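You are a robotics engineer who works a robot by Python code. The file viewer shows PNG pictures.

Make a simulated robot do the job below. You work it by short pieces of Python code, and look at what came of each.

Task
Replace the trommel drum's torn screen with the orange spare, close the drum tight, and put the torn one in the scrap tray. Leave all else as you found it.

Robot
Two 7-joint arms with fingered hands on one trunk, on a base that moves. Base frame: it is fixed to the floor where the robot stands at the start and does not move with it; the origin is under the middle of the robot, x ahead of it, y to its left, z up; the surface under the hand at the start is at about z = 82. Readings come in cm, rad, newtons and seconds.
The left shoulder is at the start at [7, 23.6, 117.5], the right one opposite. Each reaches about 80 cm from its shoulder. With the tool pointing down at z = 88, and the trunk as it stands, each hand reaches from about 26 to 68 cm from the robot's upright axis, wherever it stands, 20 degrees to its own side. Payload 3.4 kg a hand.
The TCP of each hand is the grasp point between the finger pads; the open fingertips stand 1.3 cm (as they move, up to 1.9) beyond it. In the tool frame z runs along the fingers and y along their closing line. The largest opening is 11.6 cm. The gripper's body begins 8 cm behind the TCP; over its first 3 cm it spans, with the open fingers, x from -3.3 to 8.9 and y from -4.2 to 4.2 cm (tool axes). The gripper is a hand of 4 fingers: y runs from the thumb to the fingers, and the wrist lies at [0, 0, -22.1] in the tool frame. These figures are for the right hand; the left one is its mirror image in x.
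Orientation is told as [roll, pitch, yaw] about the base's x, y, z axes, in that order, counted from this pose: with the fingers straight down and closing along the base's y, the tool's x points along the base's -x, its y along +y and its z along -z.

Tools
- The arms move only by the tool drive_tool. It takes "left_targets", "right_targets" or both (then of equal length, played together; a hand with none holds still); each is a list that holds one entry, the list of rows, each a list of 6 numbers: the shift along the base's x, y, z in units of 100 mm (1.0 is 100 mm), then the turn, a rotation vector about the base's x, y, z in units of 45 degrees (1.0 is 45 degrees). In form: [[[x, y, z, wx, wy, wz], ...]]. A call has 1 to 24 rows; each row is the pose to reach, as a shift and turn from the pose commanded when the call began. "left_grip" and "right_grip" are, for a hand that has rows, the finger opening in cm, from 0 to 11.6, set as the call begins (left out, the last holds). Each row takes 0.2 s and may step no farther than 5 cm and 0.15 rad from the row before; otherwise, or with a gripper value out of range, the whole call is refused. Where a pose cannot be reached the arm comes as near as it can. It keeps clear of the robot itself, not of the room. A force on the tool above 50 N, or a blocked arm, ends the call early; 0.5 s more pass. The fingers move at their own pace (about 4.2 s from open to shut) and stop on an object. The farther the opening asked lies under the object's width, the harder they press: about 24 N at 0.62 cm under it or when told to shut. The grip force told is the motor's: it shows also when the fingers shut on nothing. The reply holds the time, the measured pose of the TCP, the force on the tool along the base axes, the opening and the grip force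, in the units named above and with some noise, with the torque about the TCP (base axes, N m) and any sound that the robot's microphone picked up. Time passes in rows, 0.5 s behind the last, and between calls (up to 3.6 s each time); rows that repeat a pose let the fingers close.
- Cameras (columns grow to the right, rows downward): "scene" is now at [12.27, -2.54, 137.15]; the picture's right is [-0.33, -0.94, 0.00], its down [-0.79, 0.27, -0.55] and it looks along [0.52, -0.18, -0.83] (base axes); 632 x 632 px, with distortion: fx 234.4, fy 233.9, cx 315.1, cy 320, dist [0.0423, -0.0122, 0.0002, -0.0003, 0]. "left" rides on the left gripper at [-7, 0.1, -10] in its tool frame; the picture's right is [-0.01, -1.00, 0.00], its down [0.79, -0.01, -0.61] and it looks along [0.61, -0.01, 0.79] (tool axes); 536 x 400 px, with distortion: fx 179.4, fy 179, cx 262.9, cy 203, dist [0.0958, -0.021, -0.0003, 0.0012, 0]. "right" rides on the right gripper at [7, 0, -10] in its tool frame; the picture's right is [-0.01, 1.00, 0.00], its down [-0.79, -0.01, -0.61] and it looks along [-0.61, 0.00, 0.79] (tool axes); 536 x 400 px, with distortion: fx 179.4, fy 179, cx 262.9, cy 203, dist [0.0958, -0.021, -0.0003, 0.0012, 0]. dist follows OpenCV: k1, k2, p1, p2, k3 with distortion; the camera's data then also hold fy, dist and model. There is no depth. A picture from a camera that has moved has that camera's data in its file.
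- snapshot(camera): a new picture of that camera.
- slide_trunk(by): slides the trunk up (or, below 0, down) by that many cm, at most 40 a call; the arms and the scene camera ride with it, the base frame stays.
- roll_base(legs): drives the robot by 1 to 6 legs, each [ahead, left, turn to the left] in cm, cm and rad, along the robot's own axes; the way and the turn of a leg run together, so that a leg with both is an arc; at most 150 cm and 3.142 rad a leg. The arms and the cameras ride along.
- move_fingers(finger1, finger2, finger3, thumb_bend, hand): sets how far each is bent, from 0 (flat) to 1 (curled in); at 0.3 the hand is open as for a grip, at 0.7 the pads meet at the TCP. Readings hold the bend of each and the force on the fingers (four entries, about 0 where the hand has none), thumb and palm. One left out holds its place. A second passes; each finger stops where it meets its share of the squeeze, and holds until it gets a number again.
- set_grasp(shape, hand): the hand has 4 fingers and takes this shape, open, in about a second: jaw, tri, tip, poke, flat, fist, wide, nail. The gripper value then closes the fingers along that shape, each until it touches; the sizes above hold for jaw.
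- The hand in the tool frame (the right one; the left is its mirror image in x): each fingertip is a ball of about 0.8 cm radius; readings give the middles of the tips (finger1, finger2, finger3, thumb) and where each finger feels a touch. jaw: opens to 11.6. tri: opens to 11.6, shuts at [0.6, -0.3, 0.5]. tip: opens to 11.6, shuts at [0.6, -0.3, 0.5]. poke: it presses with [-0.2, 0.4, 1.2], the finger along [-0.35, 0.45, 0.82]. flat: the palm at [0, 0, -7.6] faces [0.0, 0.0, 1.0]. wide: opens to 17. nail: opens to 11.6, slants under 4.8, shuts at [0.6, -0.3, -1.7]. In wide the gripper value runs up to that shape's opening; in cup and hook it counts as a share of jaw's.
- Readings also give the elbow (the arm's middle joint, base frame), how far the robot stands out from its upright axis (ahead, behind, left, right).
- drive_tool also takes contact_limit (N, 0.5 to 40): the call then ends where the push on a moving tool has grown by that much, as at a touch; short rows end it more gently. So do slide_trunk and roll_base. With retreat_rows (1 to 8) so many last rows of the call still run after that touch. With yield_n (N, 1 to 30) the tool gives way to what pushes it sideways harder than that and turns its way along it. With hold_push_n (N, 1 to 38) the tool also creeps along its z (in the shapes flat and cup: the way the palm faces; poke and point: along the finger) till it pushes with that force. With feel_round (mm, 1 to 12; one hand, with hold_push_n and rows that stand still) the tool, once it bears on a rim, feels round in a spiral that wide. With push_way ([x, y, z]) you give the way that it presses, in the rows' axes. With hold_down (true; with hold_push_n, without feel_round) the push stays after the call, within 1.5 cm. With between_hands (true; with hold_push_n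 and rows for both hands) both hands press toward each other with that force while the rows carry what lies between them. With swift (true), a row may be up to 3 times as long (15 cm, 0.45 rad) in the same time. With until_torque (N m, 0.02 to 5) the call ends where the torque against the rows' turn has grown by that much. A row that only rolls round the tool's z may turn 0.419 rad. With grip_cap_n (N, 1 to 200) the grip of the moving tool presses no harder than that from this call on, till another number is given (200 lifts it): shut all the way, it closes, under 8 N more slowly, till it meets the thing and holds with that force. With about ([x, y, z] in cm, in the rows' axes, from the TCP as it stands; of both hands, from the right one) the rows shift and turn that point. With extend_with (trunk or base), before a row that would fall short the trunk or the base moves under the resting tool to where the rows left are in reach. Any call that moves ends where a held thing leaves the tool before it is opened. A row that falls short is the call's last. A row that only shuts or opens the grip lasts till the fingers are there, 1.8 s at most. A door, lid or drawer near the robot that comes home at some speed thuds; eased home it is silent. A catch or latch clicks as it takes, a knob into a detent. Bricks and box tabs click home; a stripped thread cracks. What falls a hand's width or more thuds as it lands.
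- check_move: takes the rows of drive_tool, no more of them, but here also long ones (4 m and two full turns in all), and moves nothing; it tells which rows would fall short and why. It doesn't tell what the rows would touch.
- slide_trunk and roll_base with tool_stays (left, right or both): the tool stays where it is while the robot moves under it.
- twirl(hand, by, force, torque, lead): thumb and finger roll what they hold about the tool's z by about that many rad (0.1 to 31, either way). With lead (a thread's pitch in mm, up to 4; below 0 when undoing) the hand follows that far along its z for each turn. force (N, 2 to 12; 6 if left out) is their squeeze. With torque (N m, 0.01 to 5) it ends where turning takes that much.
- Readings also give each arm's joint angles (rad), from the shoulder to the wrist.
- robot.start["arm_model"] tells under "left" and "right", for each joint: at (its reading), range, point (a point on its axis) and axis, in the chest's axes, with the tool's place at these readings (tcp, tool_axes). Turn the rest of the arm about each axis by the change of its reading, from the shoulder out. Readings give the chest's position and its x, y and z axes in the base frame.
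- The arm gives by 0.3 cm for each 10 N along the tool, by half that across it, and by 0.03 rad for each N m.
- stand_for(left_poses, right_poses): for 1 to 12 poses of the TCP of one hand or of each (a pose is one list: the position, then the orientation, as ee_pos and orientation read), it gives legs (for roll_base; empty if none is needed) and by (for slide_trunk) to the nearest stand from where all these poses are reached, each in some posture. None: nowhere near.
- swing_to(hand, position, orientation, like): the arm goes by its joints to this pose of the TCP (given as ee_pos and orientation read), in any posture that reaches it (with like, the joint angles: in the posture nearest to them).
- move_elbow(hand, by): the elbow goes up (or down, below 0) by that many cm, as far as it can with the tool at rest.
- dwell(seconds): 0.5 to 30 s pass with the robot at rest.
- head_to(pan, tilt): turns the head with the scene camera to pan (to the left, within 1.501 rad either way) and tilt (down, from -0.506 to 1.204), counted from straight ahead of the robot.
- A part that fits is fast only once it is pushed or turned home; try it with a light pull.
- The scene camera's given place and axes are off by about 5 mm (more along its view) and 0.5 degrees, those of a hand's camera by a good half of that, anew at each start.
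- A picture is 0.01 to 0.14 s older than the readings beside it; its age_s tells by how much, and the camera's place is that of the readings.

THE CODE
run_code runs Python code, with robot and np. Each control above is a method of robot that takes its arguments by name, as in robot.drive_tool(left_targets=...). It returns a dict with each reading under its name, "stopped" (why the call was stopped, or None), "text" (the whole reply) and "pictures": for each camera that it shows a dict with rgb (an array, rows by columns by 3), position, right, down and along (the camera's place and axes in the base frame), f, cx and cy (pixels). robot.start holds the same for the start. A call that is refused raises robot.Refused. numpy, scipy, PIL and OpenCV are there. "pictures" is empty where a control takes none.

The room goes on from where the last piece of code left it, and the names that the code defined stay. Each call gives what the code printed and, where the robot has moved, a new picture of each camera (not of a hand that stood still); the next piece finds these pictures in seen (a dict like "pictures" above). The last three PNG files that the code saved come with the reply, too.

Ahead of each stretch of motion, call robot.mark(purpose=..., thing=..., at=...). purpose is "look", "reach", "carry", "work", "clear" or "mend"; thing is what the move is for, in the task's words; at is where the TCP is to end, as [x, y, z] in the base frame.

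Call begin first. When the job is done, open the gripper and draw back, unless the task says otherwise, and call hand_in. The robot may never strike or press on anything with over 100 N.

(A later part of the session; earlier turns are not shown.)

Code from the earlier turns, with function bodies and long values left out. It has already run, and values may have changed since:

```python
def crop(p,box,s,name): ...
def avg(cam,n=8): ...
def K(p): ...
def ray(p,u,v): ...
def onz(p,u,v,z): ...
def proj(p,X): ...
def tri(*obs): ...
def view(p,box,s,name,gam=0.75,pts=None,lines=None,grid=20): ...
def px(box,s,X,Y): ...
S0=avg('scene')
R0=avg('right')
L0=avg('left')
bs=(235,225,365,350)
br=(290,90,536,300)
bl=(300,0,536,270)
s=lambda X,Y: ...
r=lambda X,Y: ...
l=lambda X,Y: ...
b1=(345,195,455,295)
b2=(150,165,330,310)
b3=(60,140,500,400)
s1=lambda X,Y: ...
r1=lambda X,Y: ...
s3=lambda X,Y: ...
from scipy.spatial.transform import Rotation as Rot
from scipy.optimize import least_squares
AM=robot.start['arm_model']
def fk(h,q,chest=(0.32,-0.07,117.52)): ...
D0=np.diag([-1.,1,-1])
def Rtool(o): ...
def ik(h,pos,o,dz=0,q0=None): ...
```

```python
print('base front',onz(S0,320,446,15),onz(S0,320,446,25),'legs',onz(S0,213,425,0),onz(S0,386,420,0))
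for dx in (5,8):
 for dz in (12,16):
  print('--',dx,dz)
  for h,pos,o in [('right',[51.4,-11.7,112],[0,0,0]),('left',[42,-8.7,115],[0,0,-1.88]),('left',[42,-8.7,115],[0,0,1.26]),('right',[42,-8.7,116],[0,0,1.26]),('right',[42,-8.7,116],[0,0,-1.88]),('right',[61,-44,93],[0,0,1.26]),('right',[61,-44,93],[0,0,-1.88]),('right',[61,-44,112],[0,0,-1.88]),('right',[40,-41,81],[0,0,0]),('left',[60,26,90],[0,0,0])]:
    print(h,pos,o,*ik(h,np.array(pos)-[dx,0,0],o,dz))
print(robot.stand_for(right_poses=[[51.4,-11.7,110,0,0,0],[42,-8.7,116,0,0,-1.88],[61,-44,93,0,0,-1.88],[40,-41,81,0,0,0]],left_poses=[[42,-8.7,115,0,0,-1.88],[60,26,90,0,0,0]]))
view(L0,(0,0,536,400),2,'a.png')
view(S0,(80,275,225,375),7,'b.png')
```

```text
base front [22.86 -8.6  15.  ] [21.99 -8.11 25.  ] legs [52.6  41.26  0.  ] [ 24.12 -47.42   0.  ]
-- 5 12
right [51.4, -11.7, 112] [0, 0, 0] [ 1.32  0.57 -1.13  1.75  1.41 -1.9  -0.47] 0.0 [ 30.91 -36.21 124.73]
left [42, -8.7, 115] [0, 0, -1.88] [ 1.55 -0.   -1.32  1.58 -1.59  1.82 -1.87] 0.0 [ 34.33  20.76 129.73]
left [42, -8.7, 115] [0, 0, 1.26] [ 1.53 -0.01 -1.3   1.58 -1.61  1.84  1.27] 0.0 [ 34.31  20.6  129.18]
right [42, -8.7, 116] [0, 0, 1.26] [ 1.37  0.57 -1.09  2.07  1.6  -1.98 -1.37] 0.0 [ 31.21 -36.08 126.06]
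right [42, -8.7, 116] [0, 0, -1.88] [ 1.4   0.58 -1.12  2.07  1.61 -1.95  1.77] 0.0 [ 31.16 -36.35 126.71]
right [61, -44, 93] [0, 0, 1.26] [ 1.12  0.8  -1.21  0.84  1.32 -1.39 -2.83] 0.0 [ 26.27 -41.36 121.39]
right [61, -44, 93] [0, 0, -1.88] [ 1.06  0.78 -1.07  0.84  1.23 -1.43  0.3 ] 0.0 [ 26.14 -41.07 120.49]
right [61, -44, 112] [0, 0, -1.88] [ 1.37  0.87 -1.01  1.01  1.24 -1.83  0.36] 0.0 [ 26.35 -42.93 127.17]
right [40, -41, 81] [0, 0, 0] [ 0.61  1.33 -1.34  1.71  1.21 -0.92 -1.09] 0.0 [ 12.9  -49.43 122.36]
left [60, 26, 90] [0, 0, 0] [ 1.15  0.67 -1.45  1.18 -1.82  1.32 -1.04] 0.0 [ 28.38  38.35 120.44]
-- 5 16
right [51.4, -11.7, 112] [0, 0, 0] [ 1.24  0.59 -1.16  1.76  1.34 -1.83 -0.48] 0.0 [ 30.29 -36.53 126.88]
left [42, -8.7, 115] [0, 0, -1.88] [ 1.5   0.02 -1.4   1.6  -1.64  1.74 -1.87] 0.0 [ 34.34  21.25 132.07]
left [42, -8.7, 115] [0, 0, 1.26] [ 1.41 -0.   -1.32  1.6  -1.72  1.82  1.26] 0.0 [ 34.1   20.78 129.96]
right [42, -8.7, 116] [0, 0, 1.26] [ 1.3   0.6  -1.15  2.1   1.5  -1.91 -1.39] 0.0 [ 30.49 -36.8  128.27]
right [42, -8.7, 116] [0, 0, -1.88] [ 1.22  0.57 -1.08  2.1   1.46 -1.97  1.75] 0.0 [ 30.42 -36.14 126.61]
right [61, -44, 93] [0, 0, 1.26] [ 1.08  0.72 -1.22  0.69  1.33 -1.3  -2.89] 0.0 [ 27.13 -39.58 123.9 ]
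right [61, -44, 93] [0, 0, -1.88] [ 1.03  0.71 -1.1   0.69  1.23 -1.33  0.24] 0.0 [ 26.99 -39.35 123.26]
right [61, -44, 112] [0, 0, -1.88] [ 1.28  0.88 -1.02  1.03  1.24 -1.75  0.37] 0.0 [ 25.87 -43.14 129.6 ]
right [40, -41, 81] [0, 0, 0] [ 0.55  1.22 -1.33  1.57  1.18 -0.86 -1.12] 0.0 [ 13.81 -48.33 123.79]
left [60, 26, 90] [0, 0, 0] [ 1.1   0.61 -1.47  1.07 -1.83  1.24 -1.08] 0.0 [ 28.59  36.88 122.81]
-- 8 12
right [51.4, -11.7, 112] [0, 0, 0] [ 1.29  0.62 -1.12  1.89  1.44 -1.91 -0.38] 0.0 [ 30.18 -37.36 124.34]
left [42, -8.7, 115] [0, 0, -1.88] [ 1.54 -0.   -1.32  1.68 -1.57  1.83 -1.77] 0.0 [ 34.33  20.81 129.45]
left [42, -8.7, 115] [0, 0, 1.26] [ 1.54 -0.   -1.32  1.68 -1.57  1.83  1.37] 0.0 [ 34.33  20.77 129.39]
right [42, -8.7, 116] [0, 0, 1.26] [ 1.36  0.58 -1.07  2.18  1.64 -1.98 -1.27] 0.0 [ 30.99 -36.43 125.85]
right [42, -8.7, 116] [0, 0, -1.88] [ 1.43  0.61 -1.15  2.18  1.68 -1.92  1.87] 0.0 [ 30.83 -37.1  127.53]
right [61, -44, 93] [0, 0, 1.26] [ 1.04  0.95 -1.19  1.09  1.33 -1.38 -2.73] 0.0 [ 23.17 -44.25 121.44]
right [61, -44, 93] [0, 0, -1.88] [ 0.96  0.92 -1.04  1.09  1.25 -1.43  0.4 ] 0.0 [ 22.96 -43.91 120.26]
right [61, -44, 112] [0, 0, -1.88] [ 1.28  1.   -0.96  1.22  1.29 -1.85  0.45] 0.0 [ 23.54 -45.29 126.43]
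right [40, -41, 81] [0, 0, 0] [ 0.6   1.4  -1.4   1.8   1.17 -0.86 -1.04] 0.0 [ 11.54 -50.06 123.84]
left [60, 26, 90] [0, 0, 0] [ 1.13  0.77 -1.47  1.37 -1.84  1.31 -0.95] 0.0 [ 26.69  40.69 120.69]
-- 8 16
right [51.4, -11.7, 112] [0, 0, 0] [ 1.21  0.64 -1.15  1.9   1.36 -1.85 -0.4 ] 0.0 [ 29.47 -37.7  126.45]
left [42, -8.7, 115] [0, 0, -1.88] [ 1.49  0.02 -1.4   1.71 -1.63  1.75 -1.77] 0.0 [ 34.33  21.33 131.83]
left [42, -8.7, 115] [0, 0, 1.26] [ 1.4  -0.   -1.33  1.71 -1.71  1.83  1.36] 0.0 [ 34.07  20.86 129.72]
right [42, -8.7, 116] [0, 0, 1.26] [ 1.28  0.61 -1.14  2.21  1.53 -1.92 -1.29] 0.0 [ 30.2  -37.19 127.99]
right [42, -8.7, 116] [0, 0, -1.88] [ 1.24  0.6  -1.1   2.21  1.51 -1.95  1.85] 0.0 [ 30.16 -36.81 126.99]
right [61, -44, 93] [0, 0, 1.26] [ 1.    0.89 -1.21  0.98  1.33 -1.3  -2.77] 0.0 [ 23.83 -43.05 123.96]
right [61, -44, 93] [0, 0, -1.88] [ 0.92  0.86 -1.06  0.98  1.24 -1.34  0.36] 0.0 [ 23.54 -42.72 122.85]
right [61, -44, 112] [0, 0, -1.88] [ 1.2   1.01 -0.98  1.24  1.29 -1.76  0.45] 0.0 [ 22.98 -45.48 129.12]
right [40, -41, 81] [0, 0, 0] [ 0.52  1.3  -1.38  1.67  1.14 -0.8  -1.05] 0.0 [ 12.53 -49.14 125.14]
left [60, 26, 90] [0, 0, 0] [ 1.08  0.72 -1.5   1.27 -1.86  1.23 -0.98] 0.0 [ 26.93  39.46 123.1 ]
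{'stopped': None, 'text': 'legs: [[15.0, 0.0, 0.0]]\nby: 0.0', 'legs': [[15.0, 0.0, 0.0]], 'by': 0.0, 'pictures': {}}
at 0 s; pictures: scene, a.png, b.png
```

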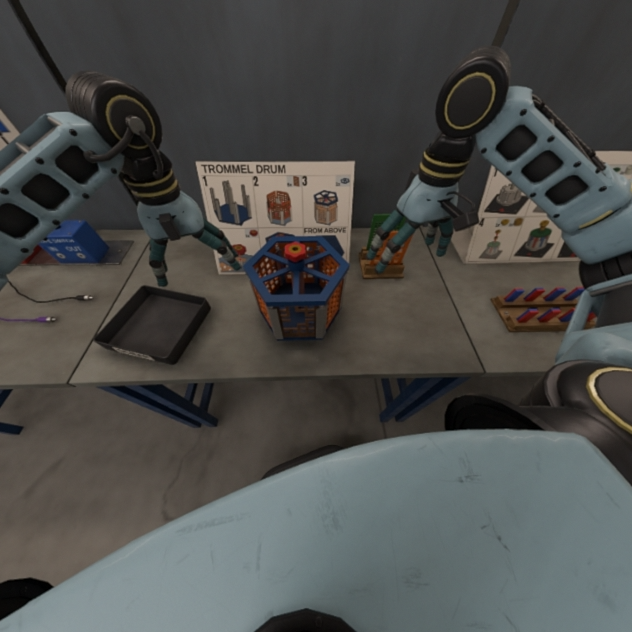

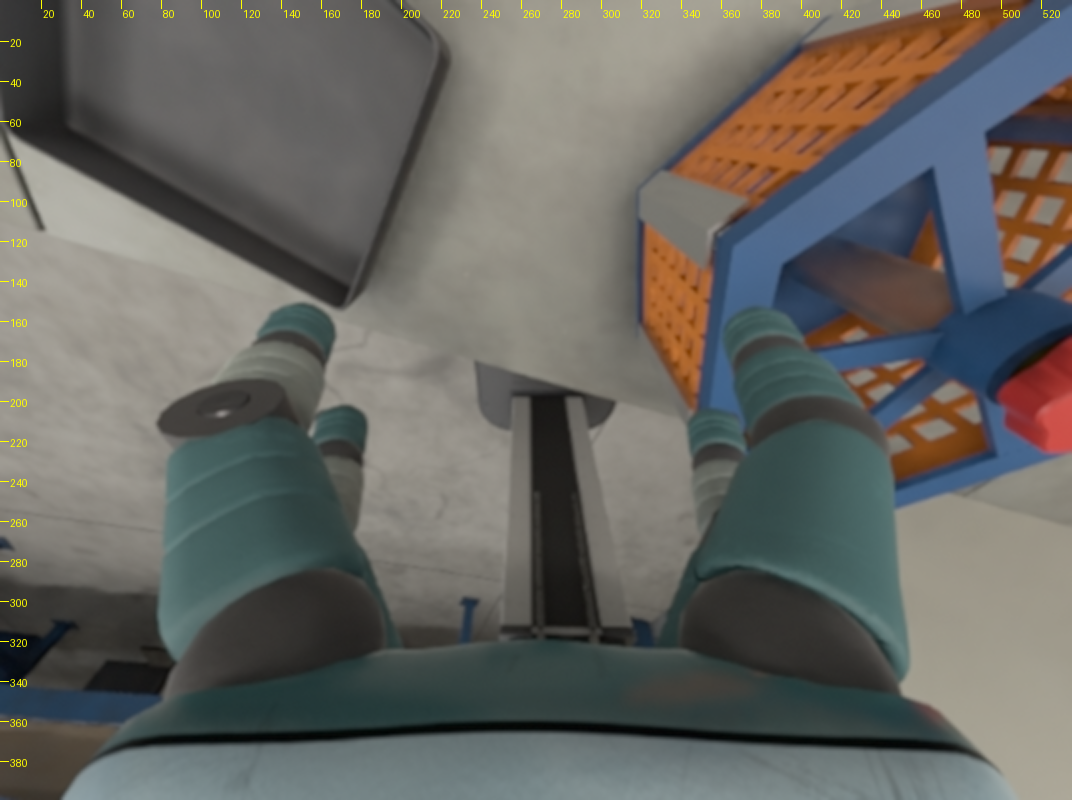

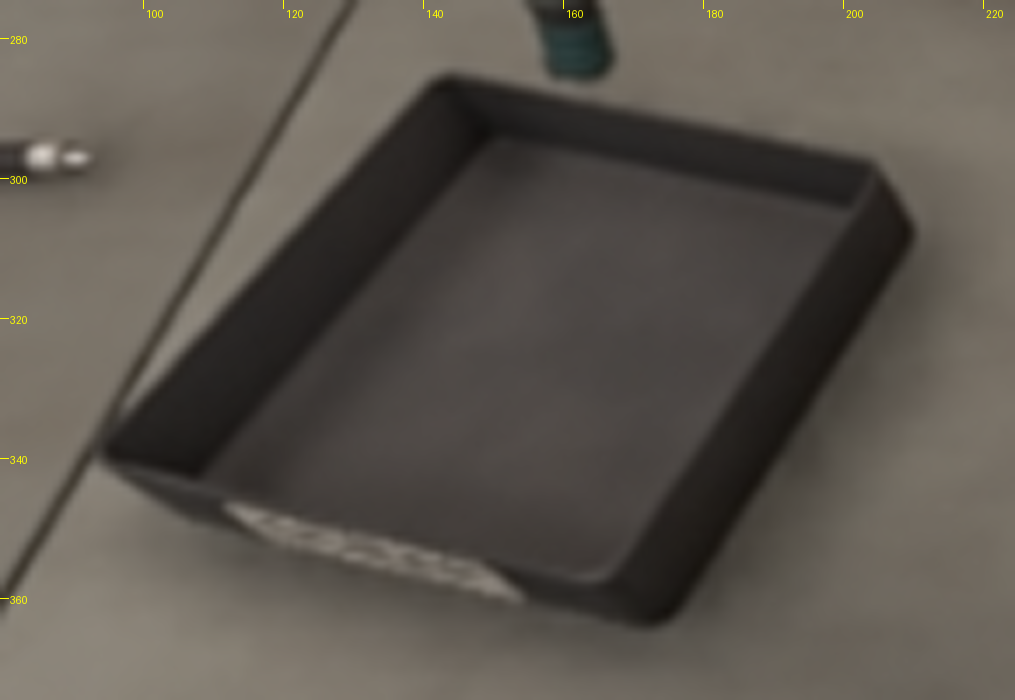

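```python
def show(r,hs=('left','right')):
    print('t',r.get('t'),'stopped:',r.get('stopped'))
    for h in hs:
        print(h,*[f"{k}={r.get(h+'_'+k)}" for k in ('ee_pos','orientation','force','torque','finger_gap','grasp_force','finger forces','joint angles')])
    known=('left_','right_','t:','trunk travel','robot x','stands out','chest','head pan')
    for ln in r['text'].split('\n'):
        if not ln.startswith(known): print('  >',ln)
robot.mark(purpose='reach',thing="the drum's red nut",at=[47.3,-31.5,121.1])
r=robot.slide_trunk(by=14);show(r)
S1=avg('scene');R1=avg('right');L1=avg('left')
r=robot.roll_base(legs=[[7,0,0]]);print(r['text'])
S2=avg('scene');R2=avg('right');L2=avg('left');last=r
```

```text
t 2.2 stopped: None
left ee_pos=[51.4, 6.6, 119.55] orientation=[0.002, 0.003, -0.002] force=[0.4, -0.4, 0.6] torque=[0.05, -0.01, 0.01] finger_gap=11.57 grasp_force=0.1 finger forces=[0.1, 0.0, 0.0, 0.0, 0.0, 0.0] joint angles=[1.592, 0.337, -1.267, 1.368, -1.616, 1.88, -0.545]
right ee_pos=[40.3, -31.55, 121.08] orientation=[-0.001, 0.004, -0.001] force=[-0.5, -0.3, 0.3] torque=[-0.03, 0.01, 0.02] finger_gap=11.58 grasp_force=0.0 finger forces=[0.0, 0.1, 0.1, 0.0, 0.1, 0.1] joint angles=[1.304, 1.223, -0.874, 2.007, 1.681, -2.011, -0.796]
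t: 4.1
left_ee_pos: [58.25, 6.76, 119.65]
left_orientation: [0.002, 0.002, 0.0]
left_force: [0.3, 0.6, 0.1]
left_torque: [-0.04, 0.01, -0.01]
left_finger_gap: 11.57
left_grasp_force: 0.2
left_shape: jaw
left_bend: [0.3, 0.3, 0.3, 0.3]
left_finger forces: [0.0, 0.1, 0.0, 0.0, 0.0, 0.0]
left_fingertips: [[-1.91, 6.49, 0.49], [1.91, 6.6, 0.43], [1.91, -6.59, 0.54], [-1.95, -6.65, 0.59]]
left_joint angles: [1.592, 0.339, -1.267, 1.368, -1.616, 1.88, -0.545]
left_elbow: [40.63, 30.27, 132.68]
right_ee_pos: [47.11, -31.51, 121.09]
right_orientation: [-0.001, 0.001, 0.001]
right_force: [0.3, -0.2, -0.5]
right_torque: [-0.03, 0.02, 0.02]
right_finger_gap: 11.58
right_grasp_force: 0.1
right_shape: jaw
right_bend: [0.3, 0.3, 0.3, 0.3]
right_finger forces: [0.1, 0.1, 0.0, 0.1, 0.1, 0.1]
right_fingertips: [[1.9, 6.65, 0.52], [-1.88, 6.67, 0.46], [-1.97, -6.58, 0.45], [1.9, -6.52, 0.52]]
right_joint angles: [1.304, 1.225, -0.873, 2.009, 1.682, -2.011, -0.796]
right_elbow: [25.29, -48.46, 130.18]
trunk travel left (down, up): [-82.0, 12.0]
robot x, y, heading: [7.32, -0.02, 0.004]
stands out: [60.8, 26.3, 37.2, 56.0]
chest position: [7.17, -0.1, 131.42]
chest axes: [[1.0, 0.0018, -0.0012], [-0.0018, 1.0, 0.0009], [0.0012, -0.0009, 1.0]]
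head pan, tilt: [-0.335, 0.981]
at 4 s; pictures: scene, right, left
```

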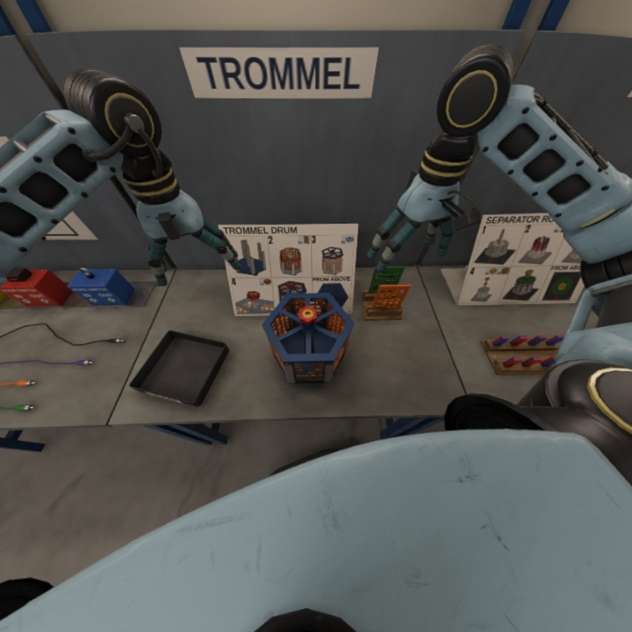

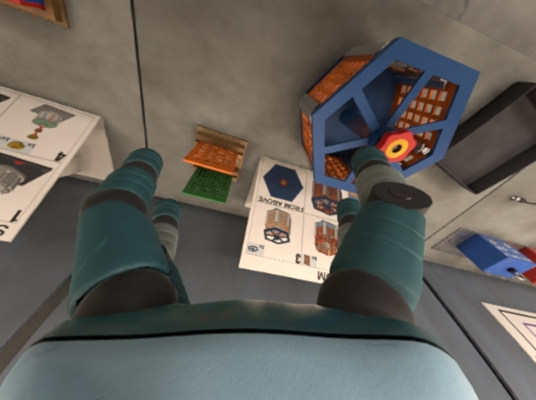

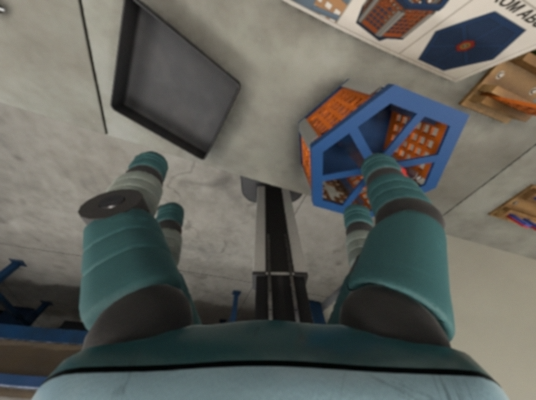

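```python
view(S2,(222,268,422,392),6,'a.png',grid=10)
view(R2,(290,25,490,205),5.5,'b.png')
view(L2,(290,50,536,225),5,'c.png')
```

```text
at 4 s; pictures: a.png, b.png, c.png
```

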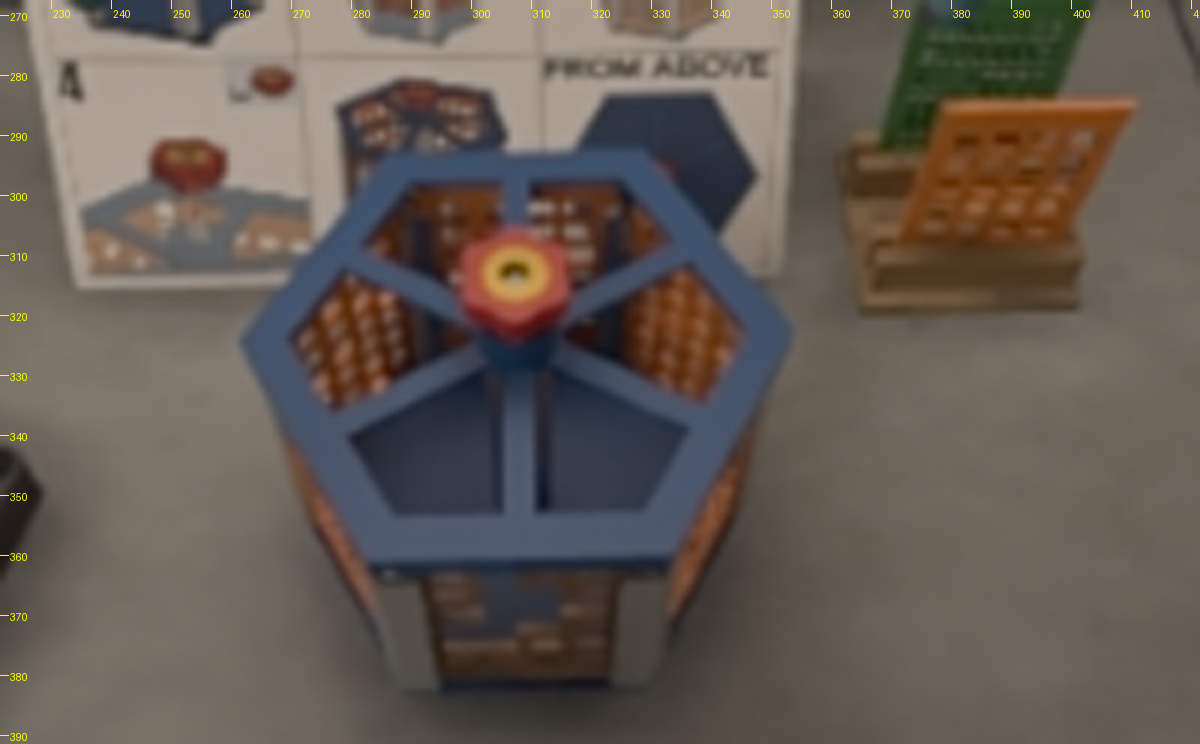

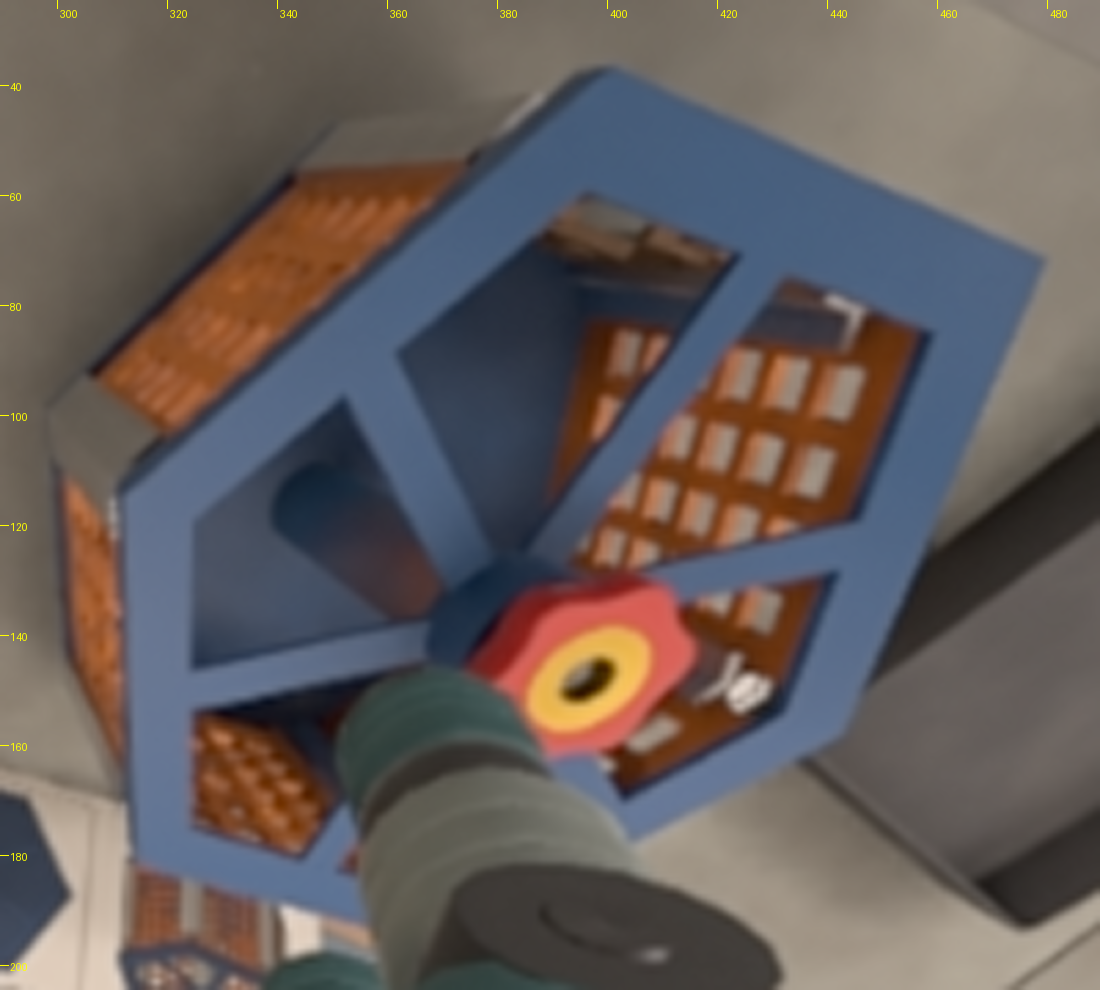

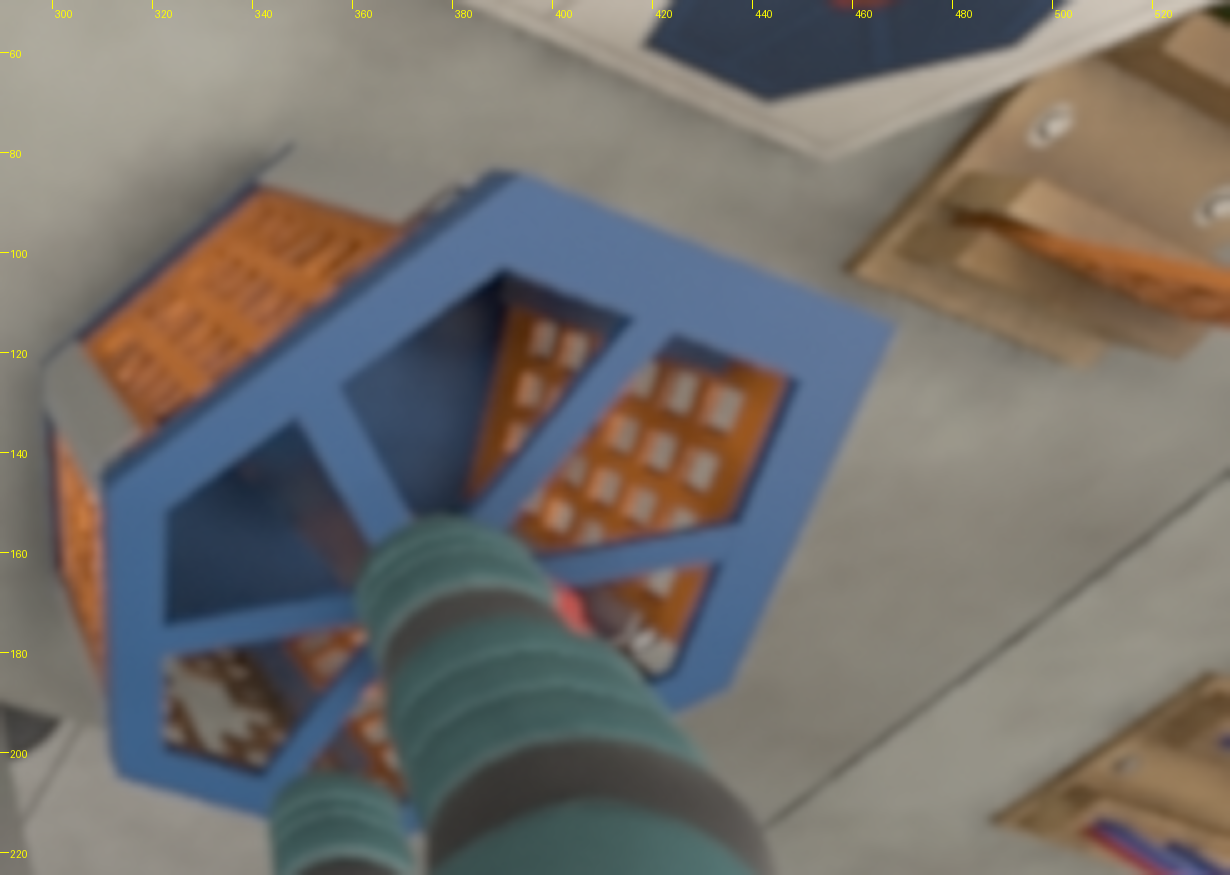

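```python
view(R2,(170,115,350,290),6,'a.png',grid=10)
view(S2,(115,315,245,420),8,'b.png',grid=10)
view(L2,(80,0,270,175),5,'c.png')
```

```text
at 4 s; pictures: a.png, b.png, c.png
```

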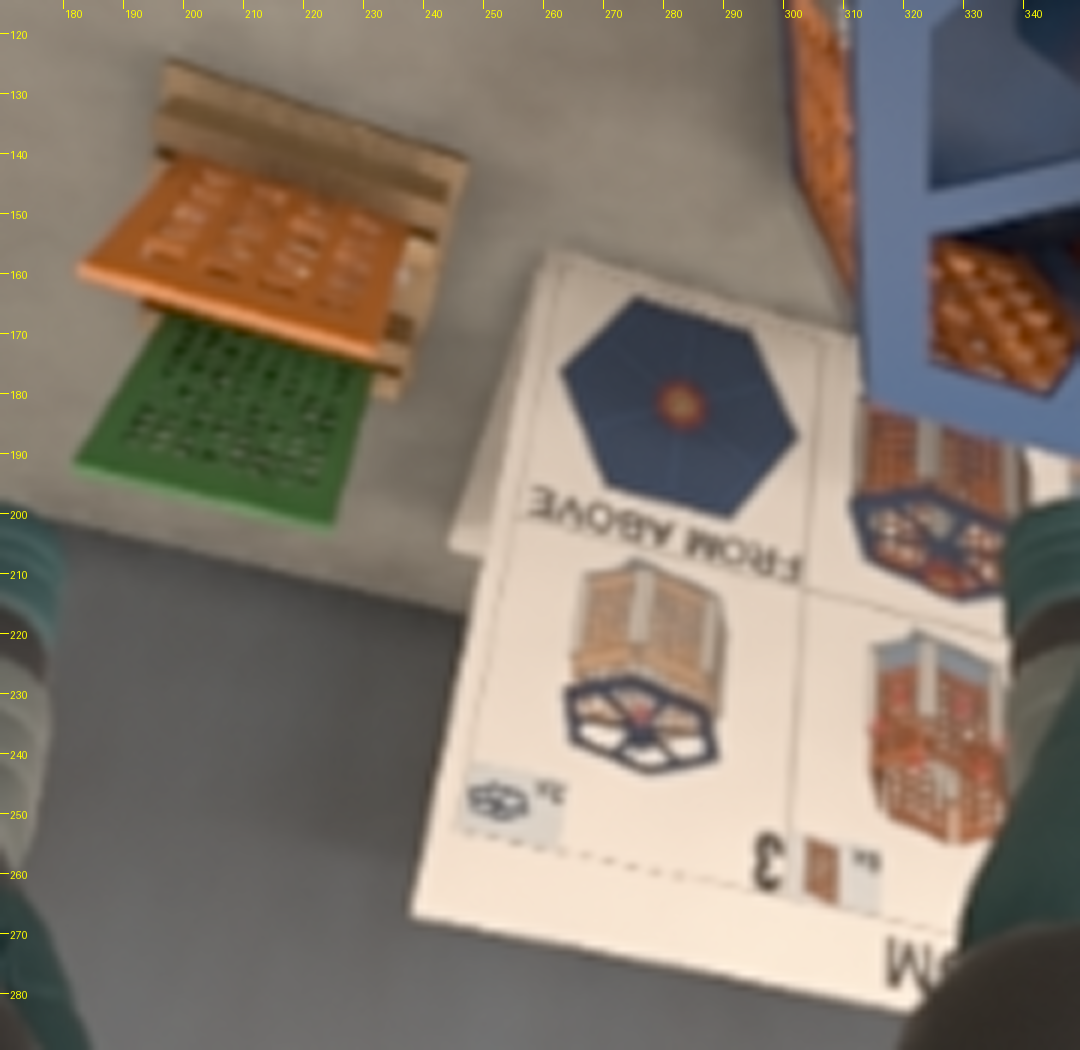

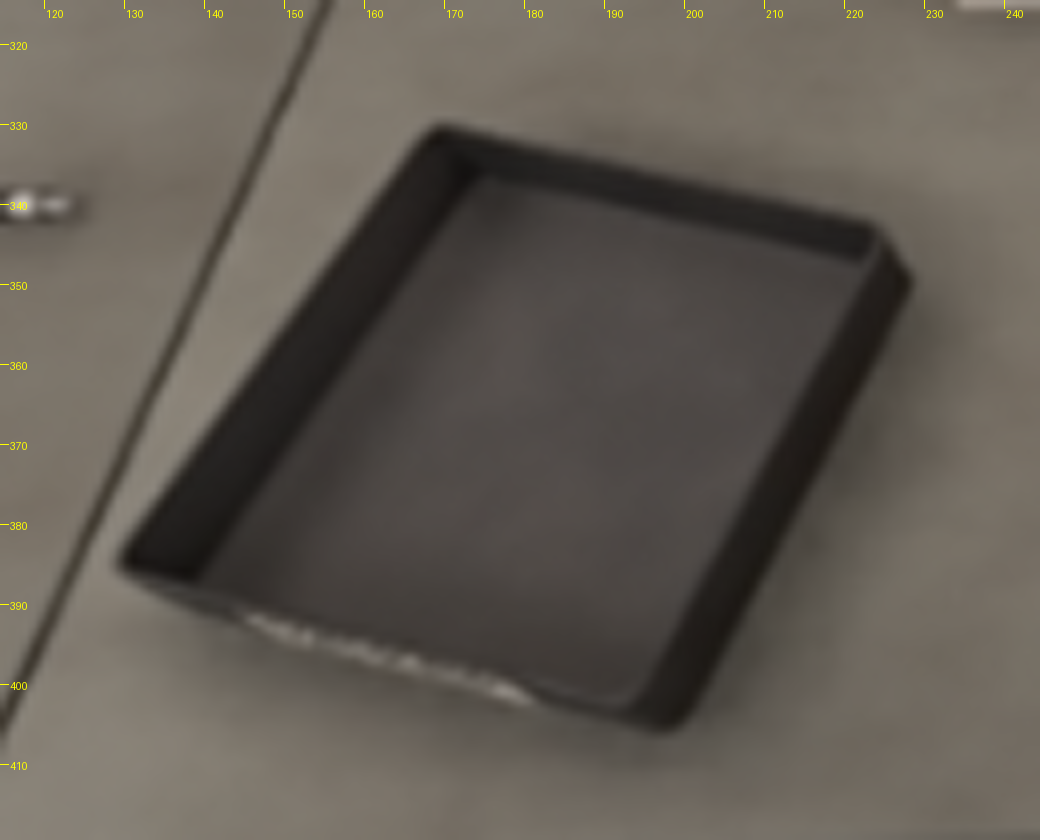

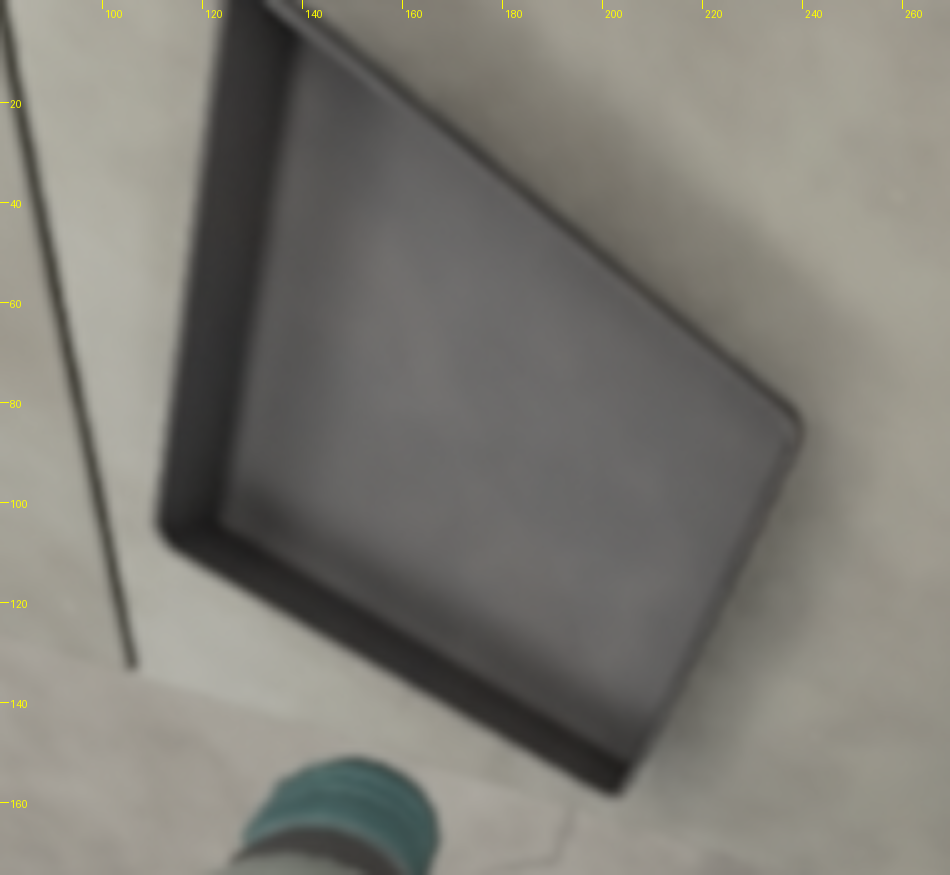

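```python
for p in (S0,S1,S2): p['cam']='scene'
for p in (R0,R1,R2): p['cam']='right'
for p in (L0,L1,L2): p['cam']='left'
OBS=[]
def add(p,box,sc,w=1,**kw):
    for n,(X,Y) in kw.items(): OBS.append((p,n,np.array(px(box,sc,X,Y)),w))
add(S0,bs,8,c1=(68,328),c0=(300,97),c5=(698,91),c4=(915,318),c3=(728,606),c2=(247,618),knob=(483,190))
add(R0,br,4.5,c3=(765,203),c4=(172,535),knob=(718,787))
add(L0,bl,4,c1=(268,492))
add(S0,b1,9,rackNL=(163,755),rackNR=(527,748),gTL=(261,175))
add(R0,b2,6,rackNL=(577,162),rackNR=(228,73),gTL=(408,675),oTL=(459,522),oTR=(161,467),cardR=(668,250))
add(S0,b3,2.6,cardL=(413,349),cardTR=(767,56),tabFL=(22,632))
add(L0,(0,0),2,tabFL=(43,230))
add(S2,(222,268),6,c1=(241,343),c0=(383,153),c5=(645,148),c4=(795,335),c3=(672,557),c2=(363,562),knob=(515,273),rackNL=(860,311),rackNR=(1080,309),oTL=(944,103),oTR=(1137,102),cardL=(76,289),cardR=(785,275))
add(R2,(290,25),5.5,c3=(617,66),c2=(1047,260),c1=(842,735),c5=(137,868),c4=(122,497),knob=(588,679))
add(L2,(290,50),5,c0=(522,174),c5=(896,325),c4=(733,686),c2=(117,775),c1=(108,490),rackNL=(846,270),cardR=(830,162))
add(R2,(170,115),6,rackNL=(470,158),rackNR=(166,59),oTL=(377,355),oTR=(77,268),gTL=(334,524),cardR=(551,248),cardTR=(411,916))
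add(S2,(115,315),8,w=.5,tFL=(435,120),tFR=(884,226),tNR=(675,737),tNL=(112,570))
add(S0,(80,275),7,w=.5,tFL=(440,70),tFR=(882,161),tNL=(97,458))
add(L2,(80,0),5,w=.5,tFR=(808,420),tNL=(154,540),tNRtop=(617,802))
add(L0,(0,0),2,w=.5,tNRtop=(345,310))
CE={c:np.zeros(6) for c in ('scene','right','left')}
def corr(p,e=None):
    e=CE[p['cam']] if e is None else e
    B=np.array([p['right'],p['down'],p['along']]).T
    q=dict(p);q['position']=p['position']+B@e[:3];B2=B@Rot.from_rotvec(e[3:]).as_matrix()
    q['right'],q['down'],q['along']=B2.T;return q
def hexpt(H,i): return np.array([H[0]+H[3]*np.cos(H[4]+i*np.pi/3),H[1]+H[3]*np.sin(H[4]+i*np.pi/3),H[2]])
def bundle(verbose=True):
    global PT,HX
    ishex=lambda n:len(n)==2 and n[0]=='c'
    names=sorted({n for _,n,_,_ in OBS if not ishex(n) and sum(m==n for _,m,_,_ in OBS)>1})
    ob=[o for o in OBS if o[1] in names or ishex(o[1])]
    X0=[tri(*[(p,*uv) for p,m,uv,_ in ob if m==n])[0] for n in names]
    cams=['scene','right','left'];sig=np.r_[[.3,.3,.5,.005,.005,.005],[.17,.17,.3,.003,.003,.003]*2]
    def f(x):
        E={c:x[6*i:6*i+6] for i,c in enumerate(cams)};H=x[18:23];X=dict(zip(names,x[23:].reshape(-1,3)))
        cache={};res=[]
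        for p,n,uv,w in ob:
            if id(p) not in cache: cache[id(p)]=corr(p,E[p['cam']])
            res.append((proj(cache[id(p)],hexpt(H,int(n[1])) if ishex(n) else X[n])[0]-uv)*w/0.5)
        return np.r_[np.ravel(res),x[:18]/sig]
    r=least_squares(f,np.r_[np.zeros(18),51.4,-11.7,99.7,12,0.21,np.ravel(X0)],loss='soft_l1',f_scale=2)
    x=r.x;sd=np.sqrt(np.diag(np.linalg.inv(r.jac.T@r.jac)))
    for i,c in enumerate(cams): CE[c]=x[6*i:6*i+6];print(c,CE[c][:3],np.degrees(CE[c][3:]))
    HX=x[18:23];print('hex',HX[:4],np.degrees(HX[4]),sd[18:23]);PT=dict(zip(names,x[23:].reshape(-1,3)))
    if verbose:
        for i,n in enumerate(names): print(n,PT[n],sd[23+3*i:26+3*i])
    rr=r.fun[:2*len(ob)].reshape(-1,2)*.5;print('rms',rr.std(),[(o[0]['cam'],o[1],e) for o,e in zip(ob,rr) if np.linalg.norm(e)>1])
bundle()
```

```text
scene [ 0.69  0.03 -0.47] [0.52 0.21 0.15]
right [0.23 0.11 0.18] [-0.73 -0.11 -0.29]
left [ 0.07 -0.    0.23] [ 0.2   0.08 -0.04]
hex [ 50.91 -12.47 100.6   12.03] 12.102613976599356 [0.15 0.14 0.17 0.03 0.  ]
cardL [73.75  7.84 83.16] [0.99 0.27 1.  ]
cardR [ 61.15 -32.08  82.9 ] [0.19 0.19 0.25]
cardTR [ 75.62 -36.88 108.64] [0.51 0.23 0.34]
gTL [ 65.56 -40.1   98.63] [0.33 0.21 0.28]
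knob [ 50.8  -12.5  105.27] [0.16 0.16 0.18]
oTL [ 58.42 -37.72  98.34] [0.25 0.19 0.27]
oTR [ 54.97 -46.04  99.09] [0.24 0.3  0.27]
rackNL [ 57.23 -35.58  82.45] [0.19 0.19 0.25]
rackNR [ 53.37 -48.08  82.2 ] [0.26 0.26 0.41]
tFL [72.09 27.62 86.83] [1.62 0.89 1.58]
tFR [61.69 11.37 86.45] [0.23 0.23 0.41]
tNL [56.71 37.96 86.51] [0.24 0.31 0.4 ]
tNRtop [45.72 21.99 85.73] [0.77 0.84 1.75]
tabFL [50.01 45.32 81.78] [0.21 0.32 0.31]
rms 0.9729064702640956 [('right', 'oTR', array([-10.25,  -0.12])), ('scene', 'c0', array([1.  , 0.27])), ('left', 'c4', array([-1.  ,  0.35])), ('right', 'oTR', array([2.32, 0.05]))]
at 4 s; pictures: none, as the robot has not moved
```

```python
OBS=[o for o in OBS if not (o[0] is R0 and o[1]=='oTR')]
CMD={h:np.r_[last[h+'_ee_pos'],last[h+'_orientation']] for h in ('left','right')}
def RO(o): return Rot.from_euler('xyz',o)
def sync(r,h):
    p=np.r_[r[h+'_ee_pos'],r[h+'_orientation']];p[5]+=2*np.pi*np.round((CMD[h][5]-p[5])/(2*np.pi));CMD[h]=p
def path(h,wps,step=3.0,rs=0.14,n=None,ease=True,smooth=True):
    W=np.array([CMD[h]]+[np.r_[w,CMD[h][3:]] if len(w)==3 else w for w in wps],float)
    c=np.array([max(np.linalg.norm(b[:3]-a[:3])/step,np.linalg.norm(b[3:]-a[3:])/rs,1e-6) for a,b in zip(W[:-1],W[1:])]);s=np.r_[0,np.cumsum(c)]
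    if n is None: n=int(np.ceil(s[-1]+(1 if ease and s[-1]>2 else 0)))
    w=np.ones(n)
    if ease and n>3: w[0]=w[-1]=.5
    t=np.cumsum(w)/w.sum()*s[-1]
    Pp=np.array([np.interp(t,s,W[:,k]) for k in range(6)]).T
    if smooth and len(wps)>1 and n>3:
        Q=np.vstack([W[0],Pp]);Pp[:-1]=.2*Q[:-2]+.6*Q[1:-1]+.2*Q[2:]
    return Pp
def rows(h,Pp):
    c=CMD[h];out=[];prev=np.zeros(3)
    for p in Pp:
        v=(RO(p[3:])*RO(c[3:]).inv()).as_rotvec();a=np.linalg.norm(v)
        if a>1e-9: v=min([v*(a+k*2*np.pi)/a for k in (-1,0,1)],key=lambda u:np.linalg.norm(u-prev))
        prev=v;out.append([float(x) for x in np.r_[(p[:3]-c[:3])/10,v/(np.pi/4)]])
    return out
def play(quiet=False,left=None,right=None,**kw):
    global last
    Ps={h:np.array(P_) for h,P_ in (('left',left),('right',right)) if P_ is not None}
    n=len(next(iter(Ps.values())))
    for i in range(0,n,24):
        r=robot.drive_tool(**{h+'_targets':[rows(h,P_[i:i+24])] for h,P_ in Ps.items()},**kw)
        for h,P_ in Ps.items():
            ch=P_[i:i+24]
            if r['stopped'] or 'yield_n' in kw or 'hold_push_n' in kw:
                m=RO(r[h+'_orientation']);CMD[h]=min(ch,key=lambda p:(RO(p[3:])*m.inv()).magnitude()).copy();sync(r,h)
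            else: CMD[h]=ch[-1].copy()
        if r['stopped']: break
    last=r
    if not quiet: show(r,list(Ps))
    return r
def go(h,*wps,grip=None,step=3.0,rs=0.14,n=None,ease=True,**kw):
    if grip is not None: kw[h+'_grip']=grip
    return play(**{h:path(h,wps,step,rs,n,ease)},**kw)
def chk(h,*wps,**k):
    Pp=path(h,wps,**k)
    if len(Pp)>24: Pp=Pp[np.linspace(0,len(Pp)-1,24).astype(int)]
    print(len(Pp),robot.check_move(**{h+'_targets':[rows(h,Pp)]})['text'])
def A(cam,n=6):
    p=avg(cam,n);p['cam']=cam;return p
rad=np.radians
T=[50.85,-12.5,109.5,0,0,rad(-168)]
chk('right',T)
print(ik('right',np.array(T[:3])-[7,0,0],T[3:],14,q0=[1.3,.6,-1.1,1.8,1.4,-1.8,2.4]))
```

```text
22 every row is in reach
right fingertips at the last pose, as now bent (base frame): [[54.2, -18.5, 109.1], [50.5, -19.3, 109.1], [47.8, -6.4, 109.1], [51.5, -5.6, 109.1]]
(array([ 1.22,  0.66, -1.17,  1.89,  1.36, -1.82,  2.51]), 0.0, array([ 29.16, -38.3 , 124.72]))
at 4 s; pictures: scene
```

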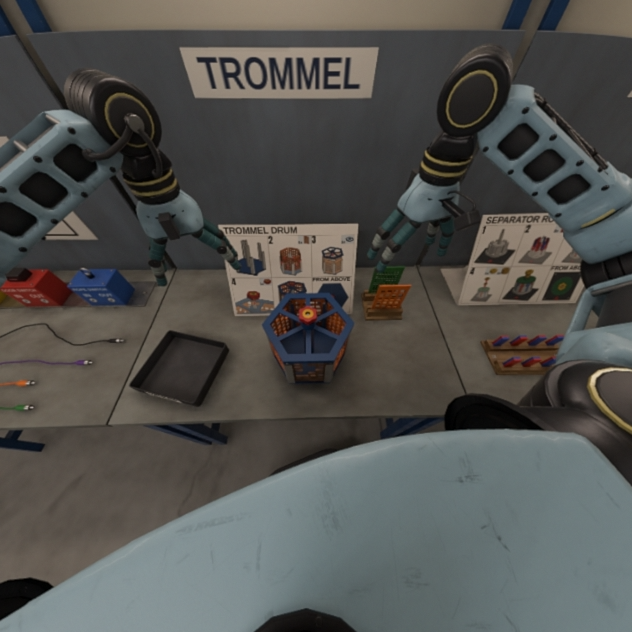

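```python
robot.mark(purpose='reach',thing="the drum's red nut",at=[50.85,-12.5,105])
go('right',[49.8,-18,112.8,0,0,rad(-100)],grip=7.5)
R3=A('right')
go('right',T)
R4=A('right');S4=A('scene')
print(last['right_fingertips'])
view(R3,(90,40,440,320),3.3,'a.png',pts=None)
view(R4,(60,0,470,320),3,'b.png',pts=None)
```

```text
t 8.2 stopped: None
right ee_pos=[49.93, -18.04, 112.87] orientation=[-0.001, 0.002, -1.74] force=[-0.3, -0.3, 0.1] torque=[-0.02, 0.0, -0.02] finger_gap=7.68 grasp_force=0.0 finger forces=[0.1, 0.0, 0.0, 0.1, 0.1, 0.0] joint angles=[1.347, 0.876, -1.196, 2.002, 1.522, -1.81, 1.267]
  > right joints allow a turn about the tool's z of: [1.745, -4.189]
t 10.7 stopped: None
right ee_pos=[50.99, -12.34, 109.71] orientation=[0.004, -0.005, -2.934] force=[1.0, 0.1, -0.3] torque=[0.0, -0.01, 0.02] finger_gap=7.68 grasp_force=0.1 finger forces=[0.0, 0.0, 0.1, 0.0, 0.0, 0.1] joint angles=[1.297, 0.679, -1.244, 1.904, 1.414, -1.785, 2.538]
  > right joints allow a turn about the tool's z of: [0.524, -5.411]
[[1.91, 4.53, 0.47], [-1.86, 4.55, 0.45], [-1.81, -4.46, 0.47], [1.92, -4.62, 0.51]]
at 11 s; pictures: scene, right, a.png, b.png
```

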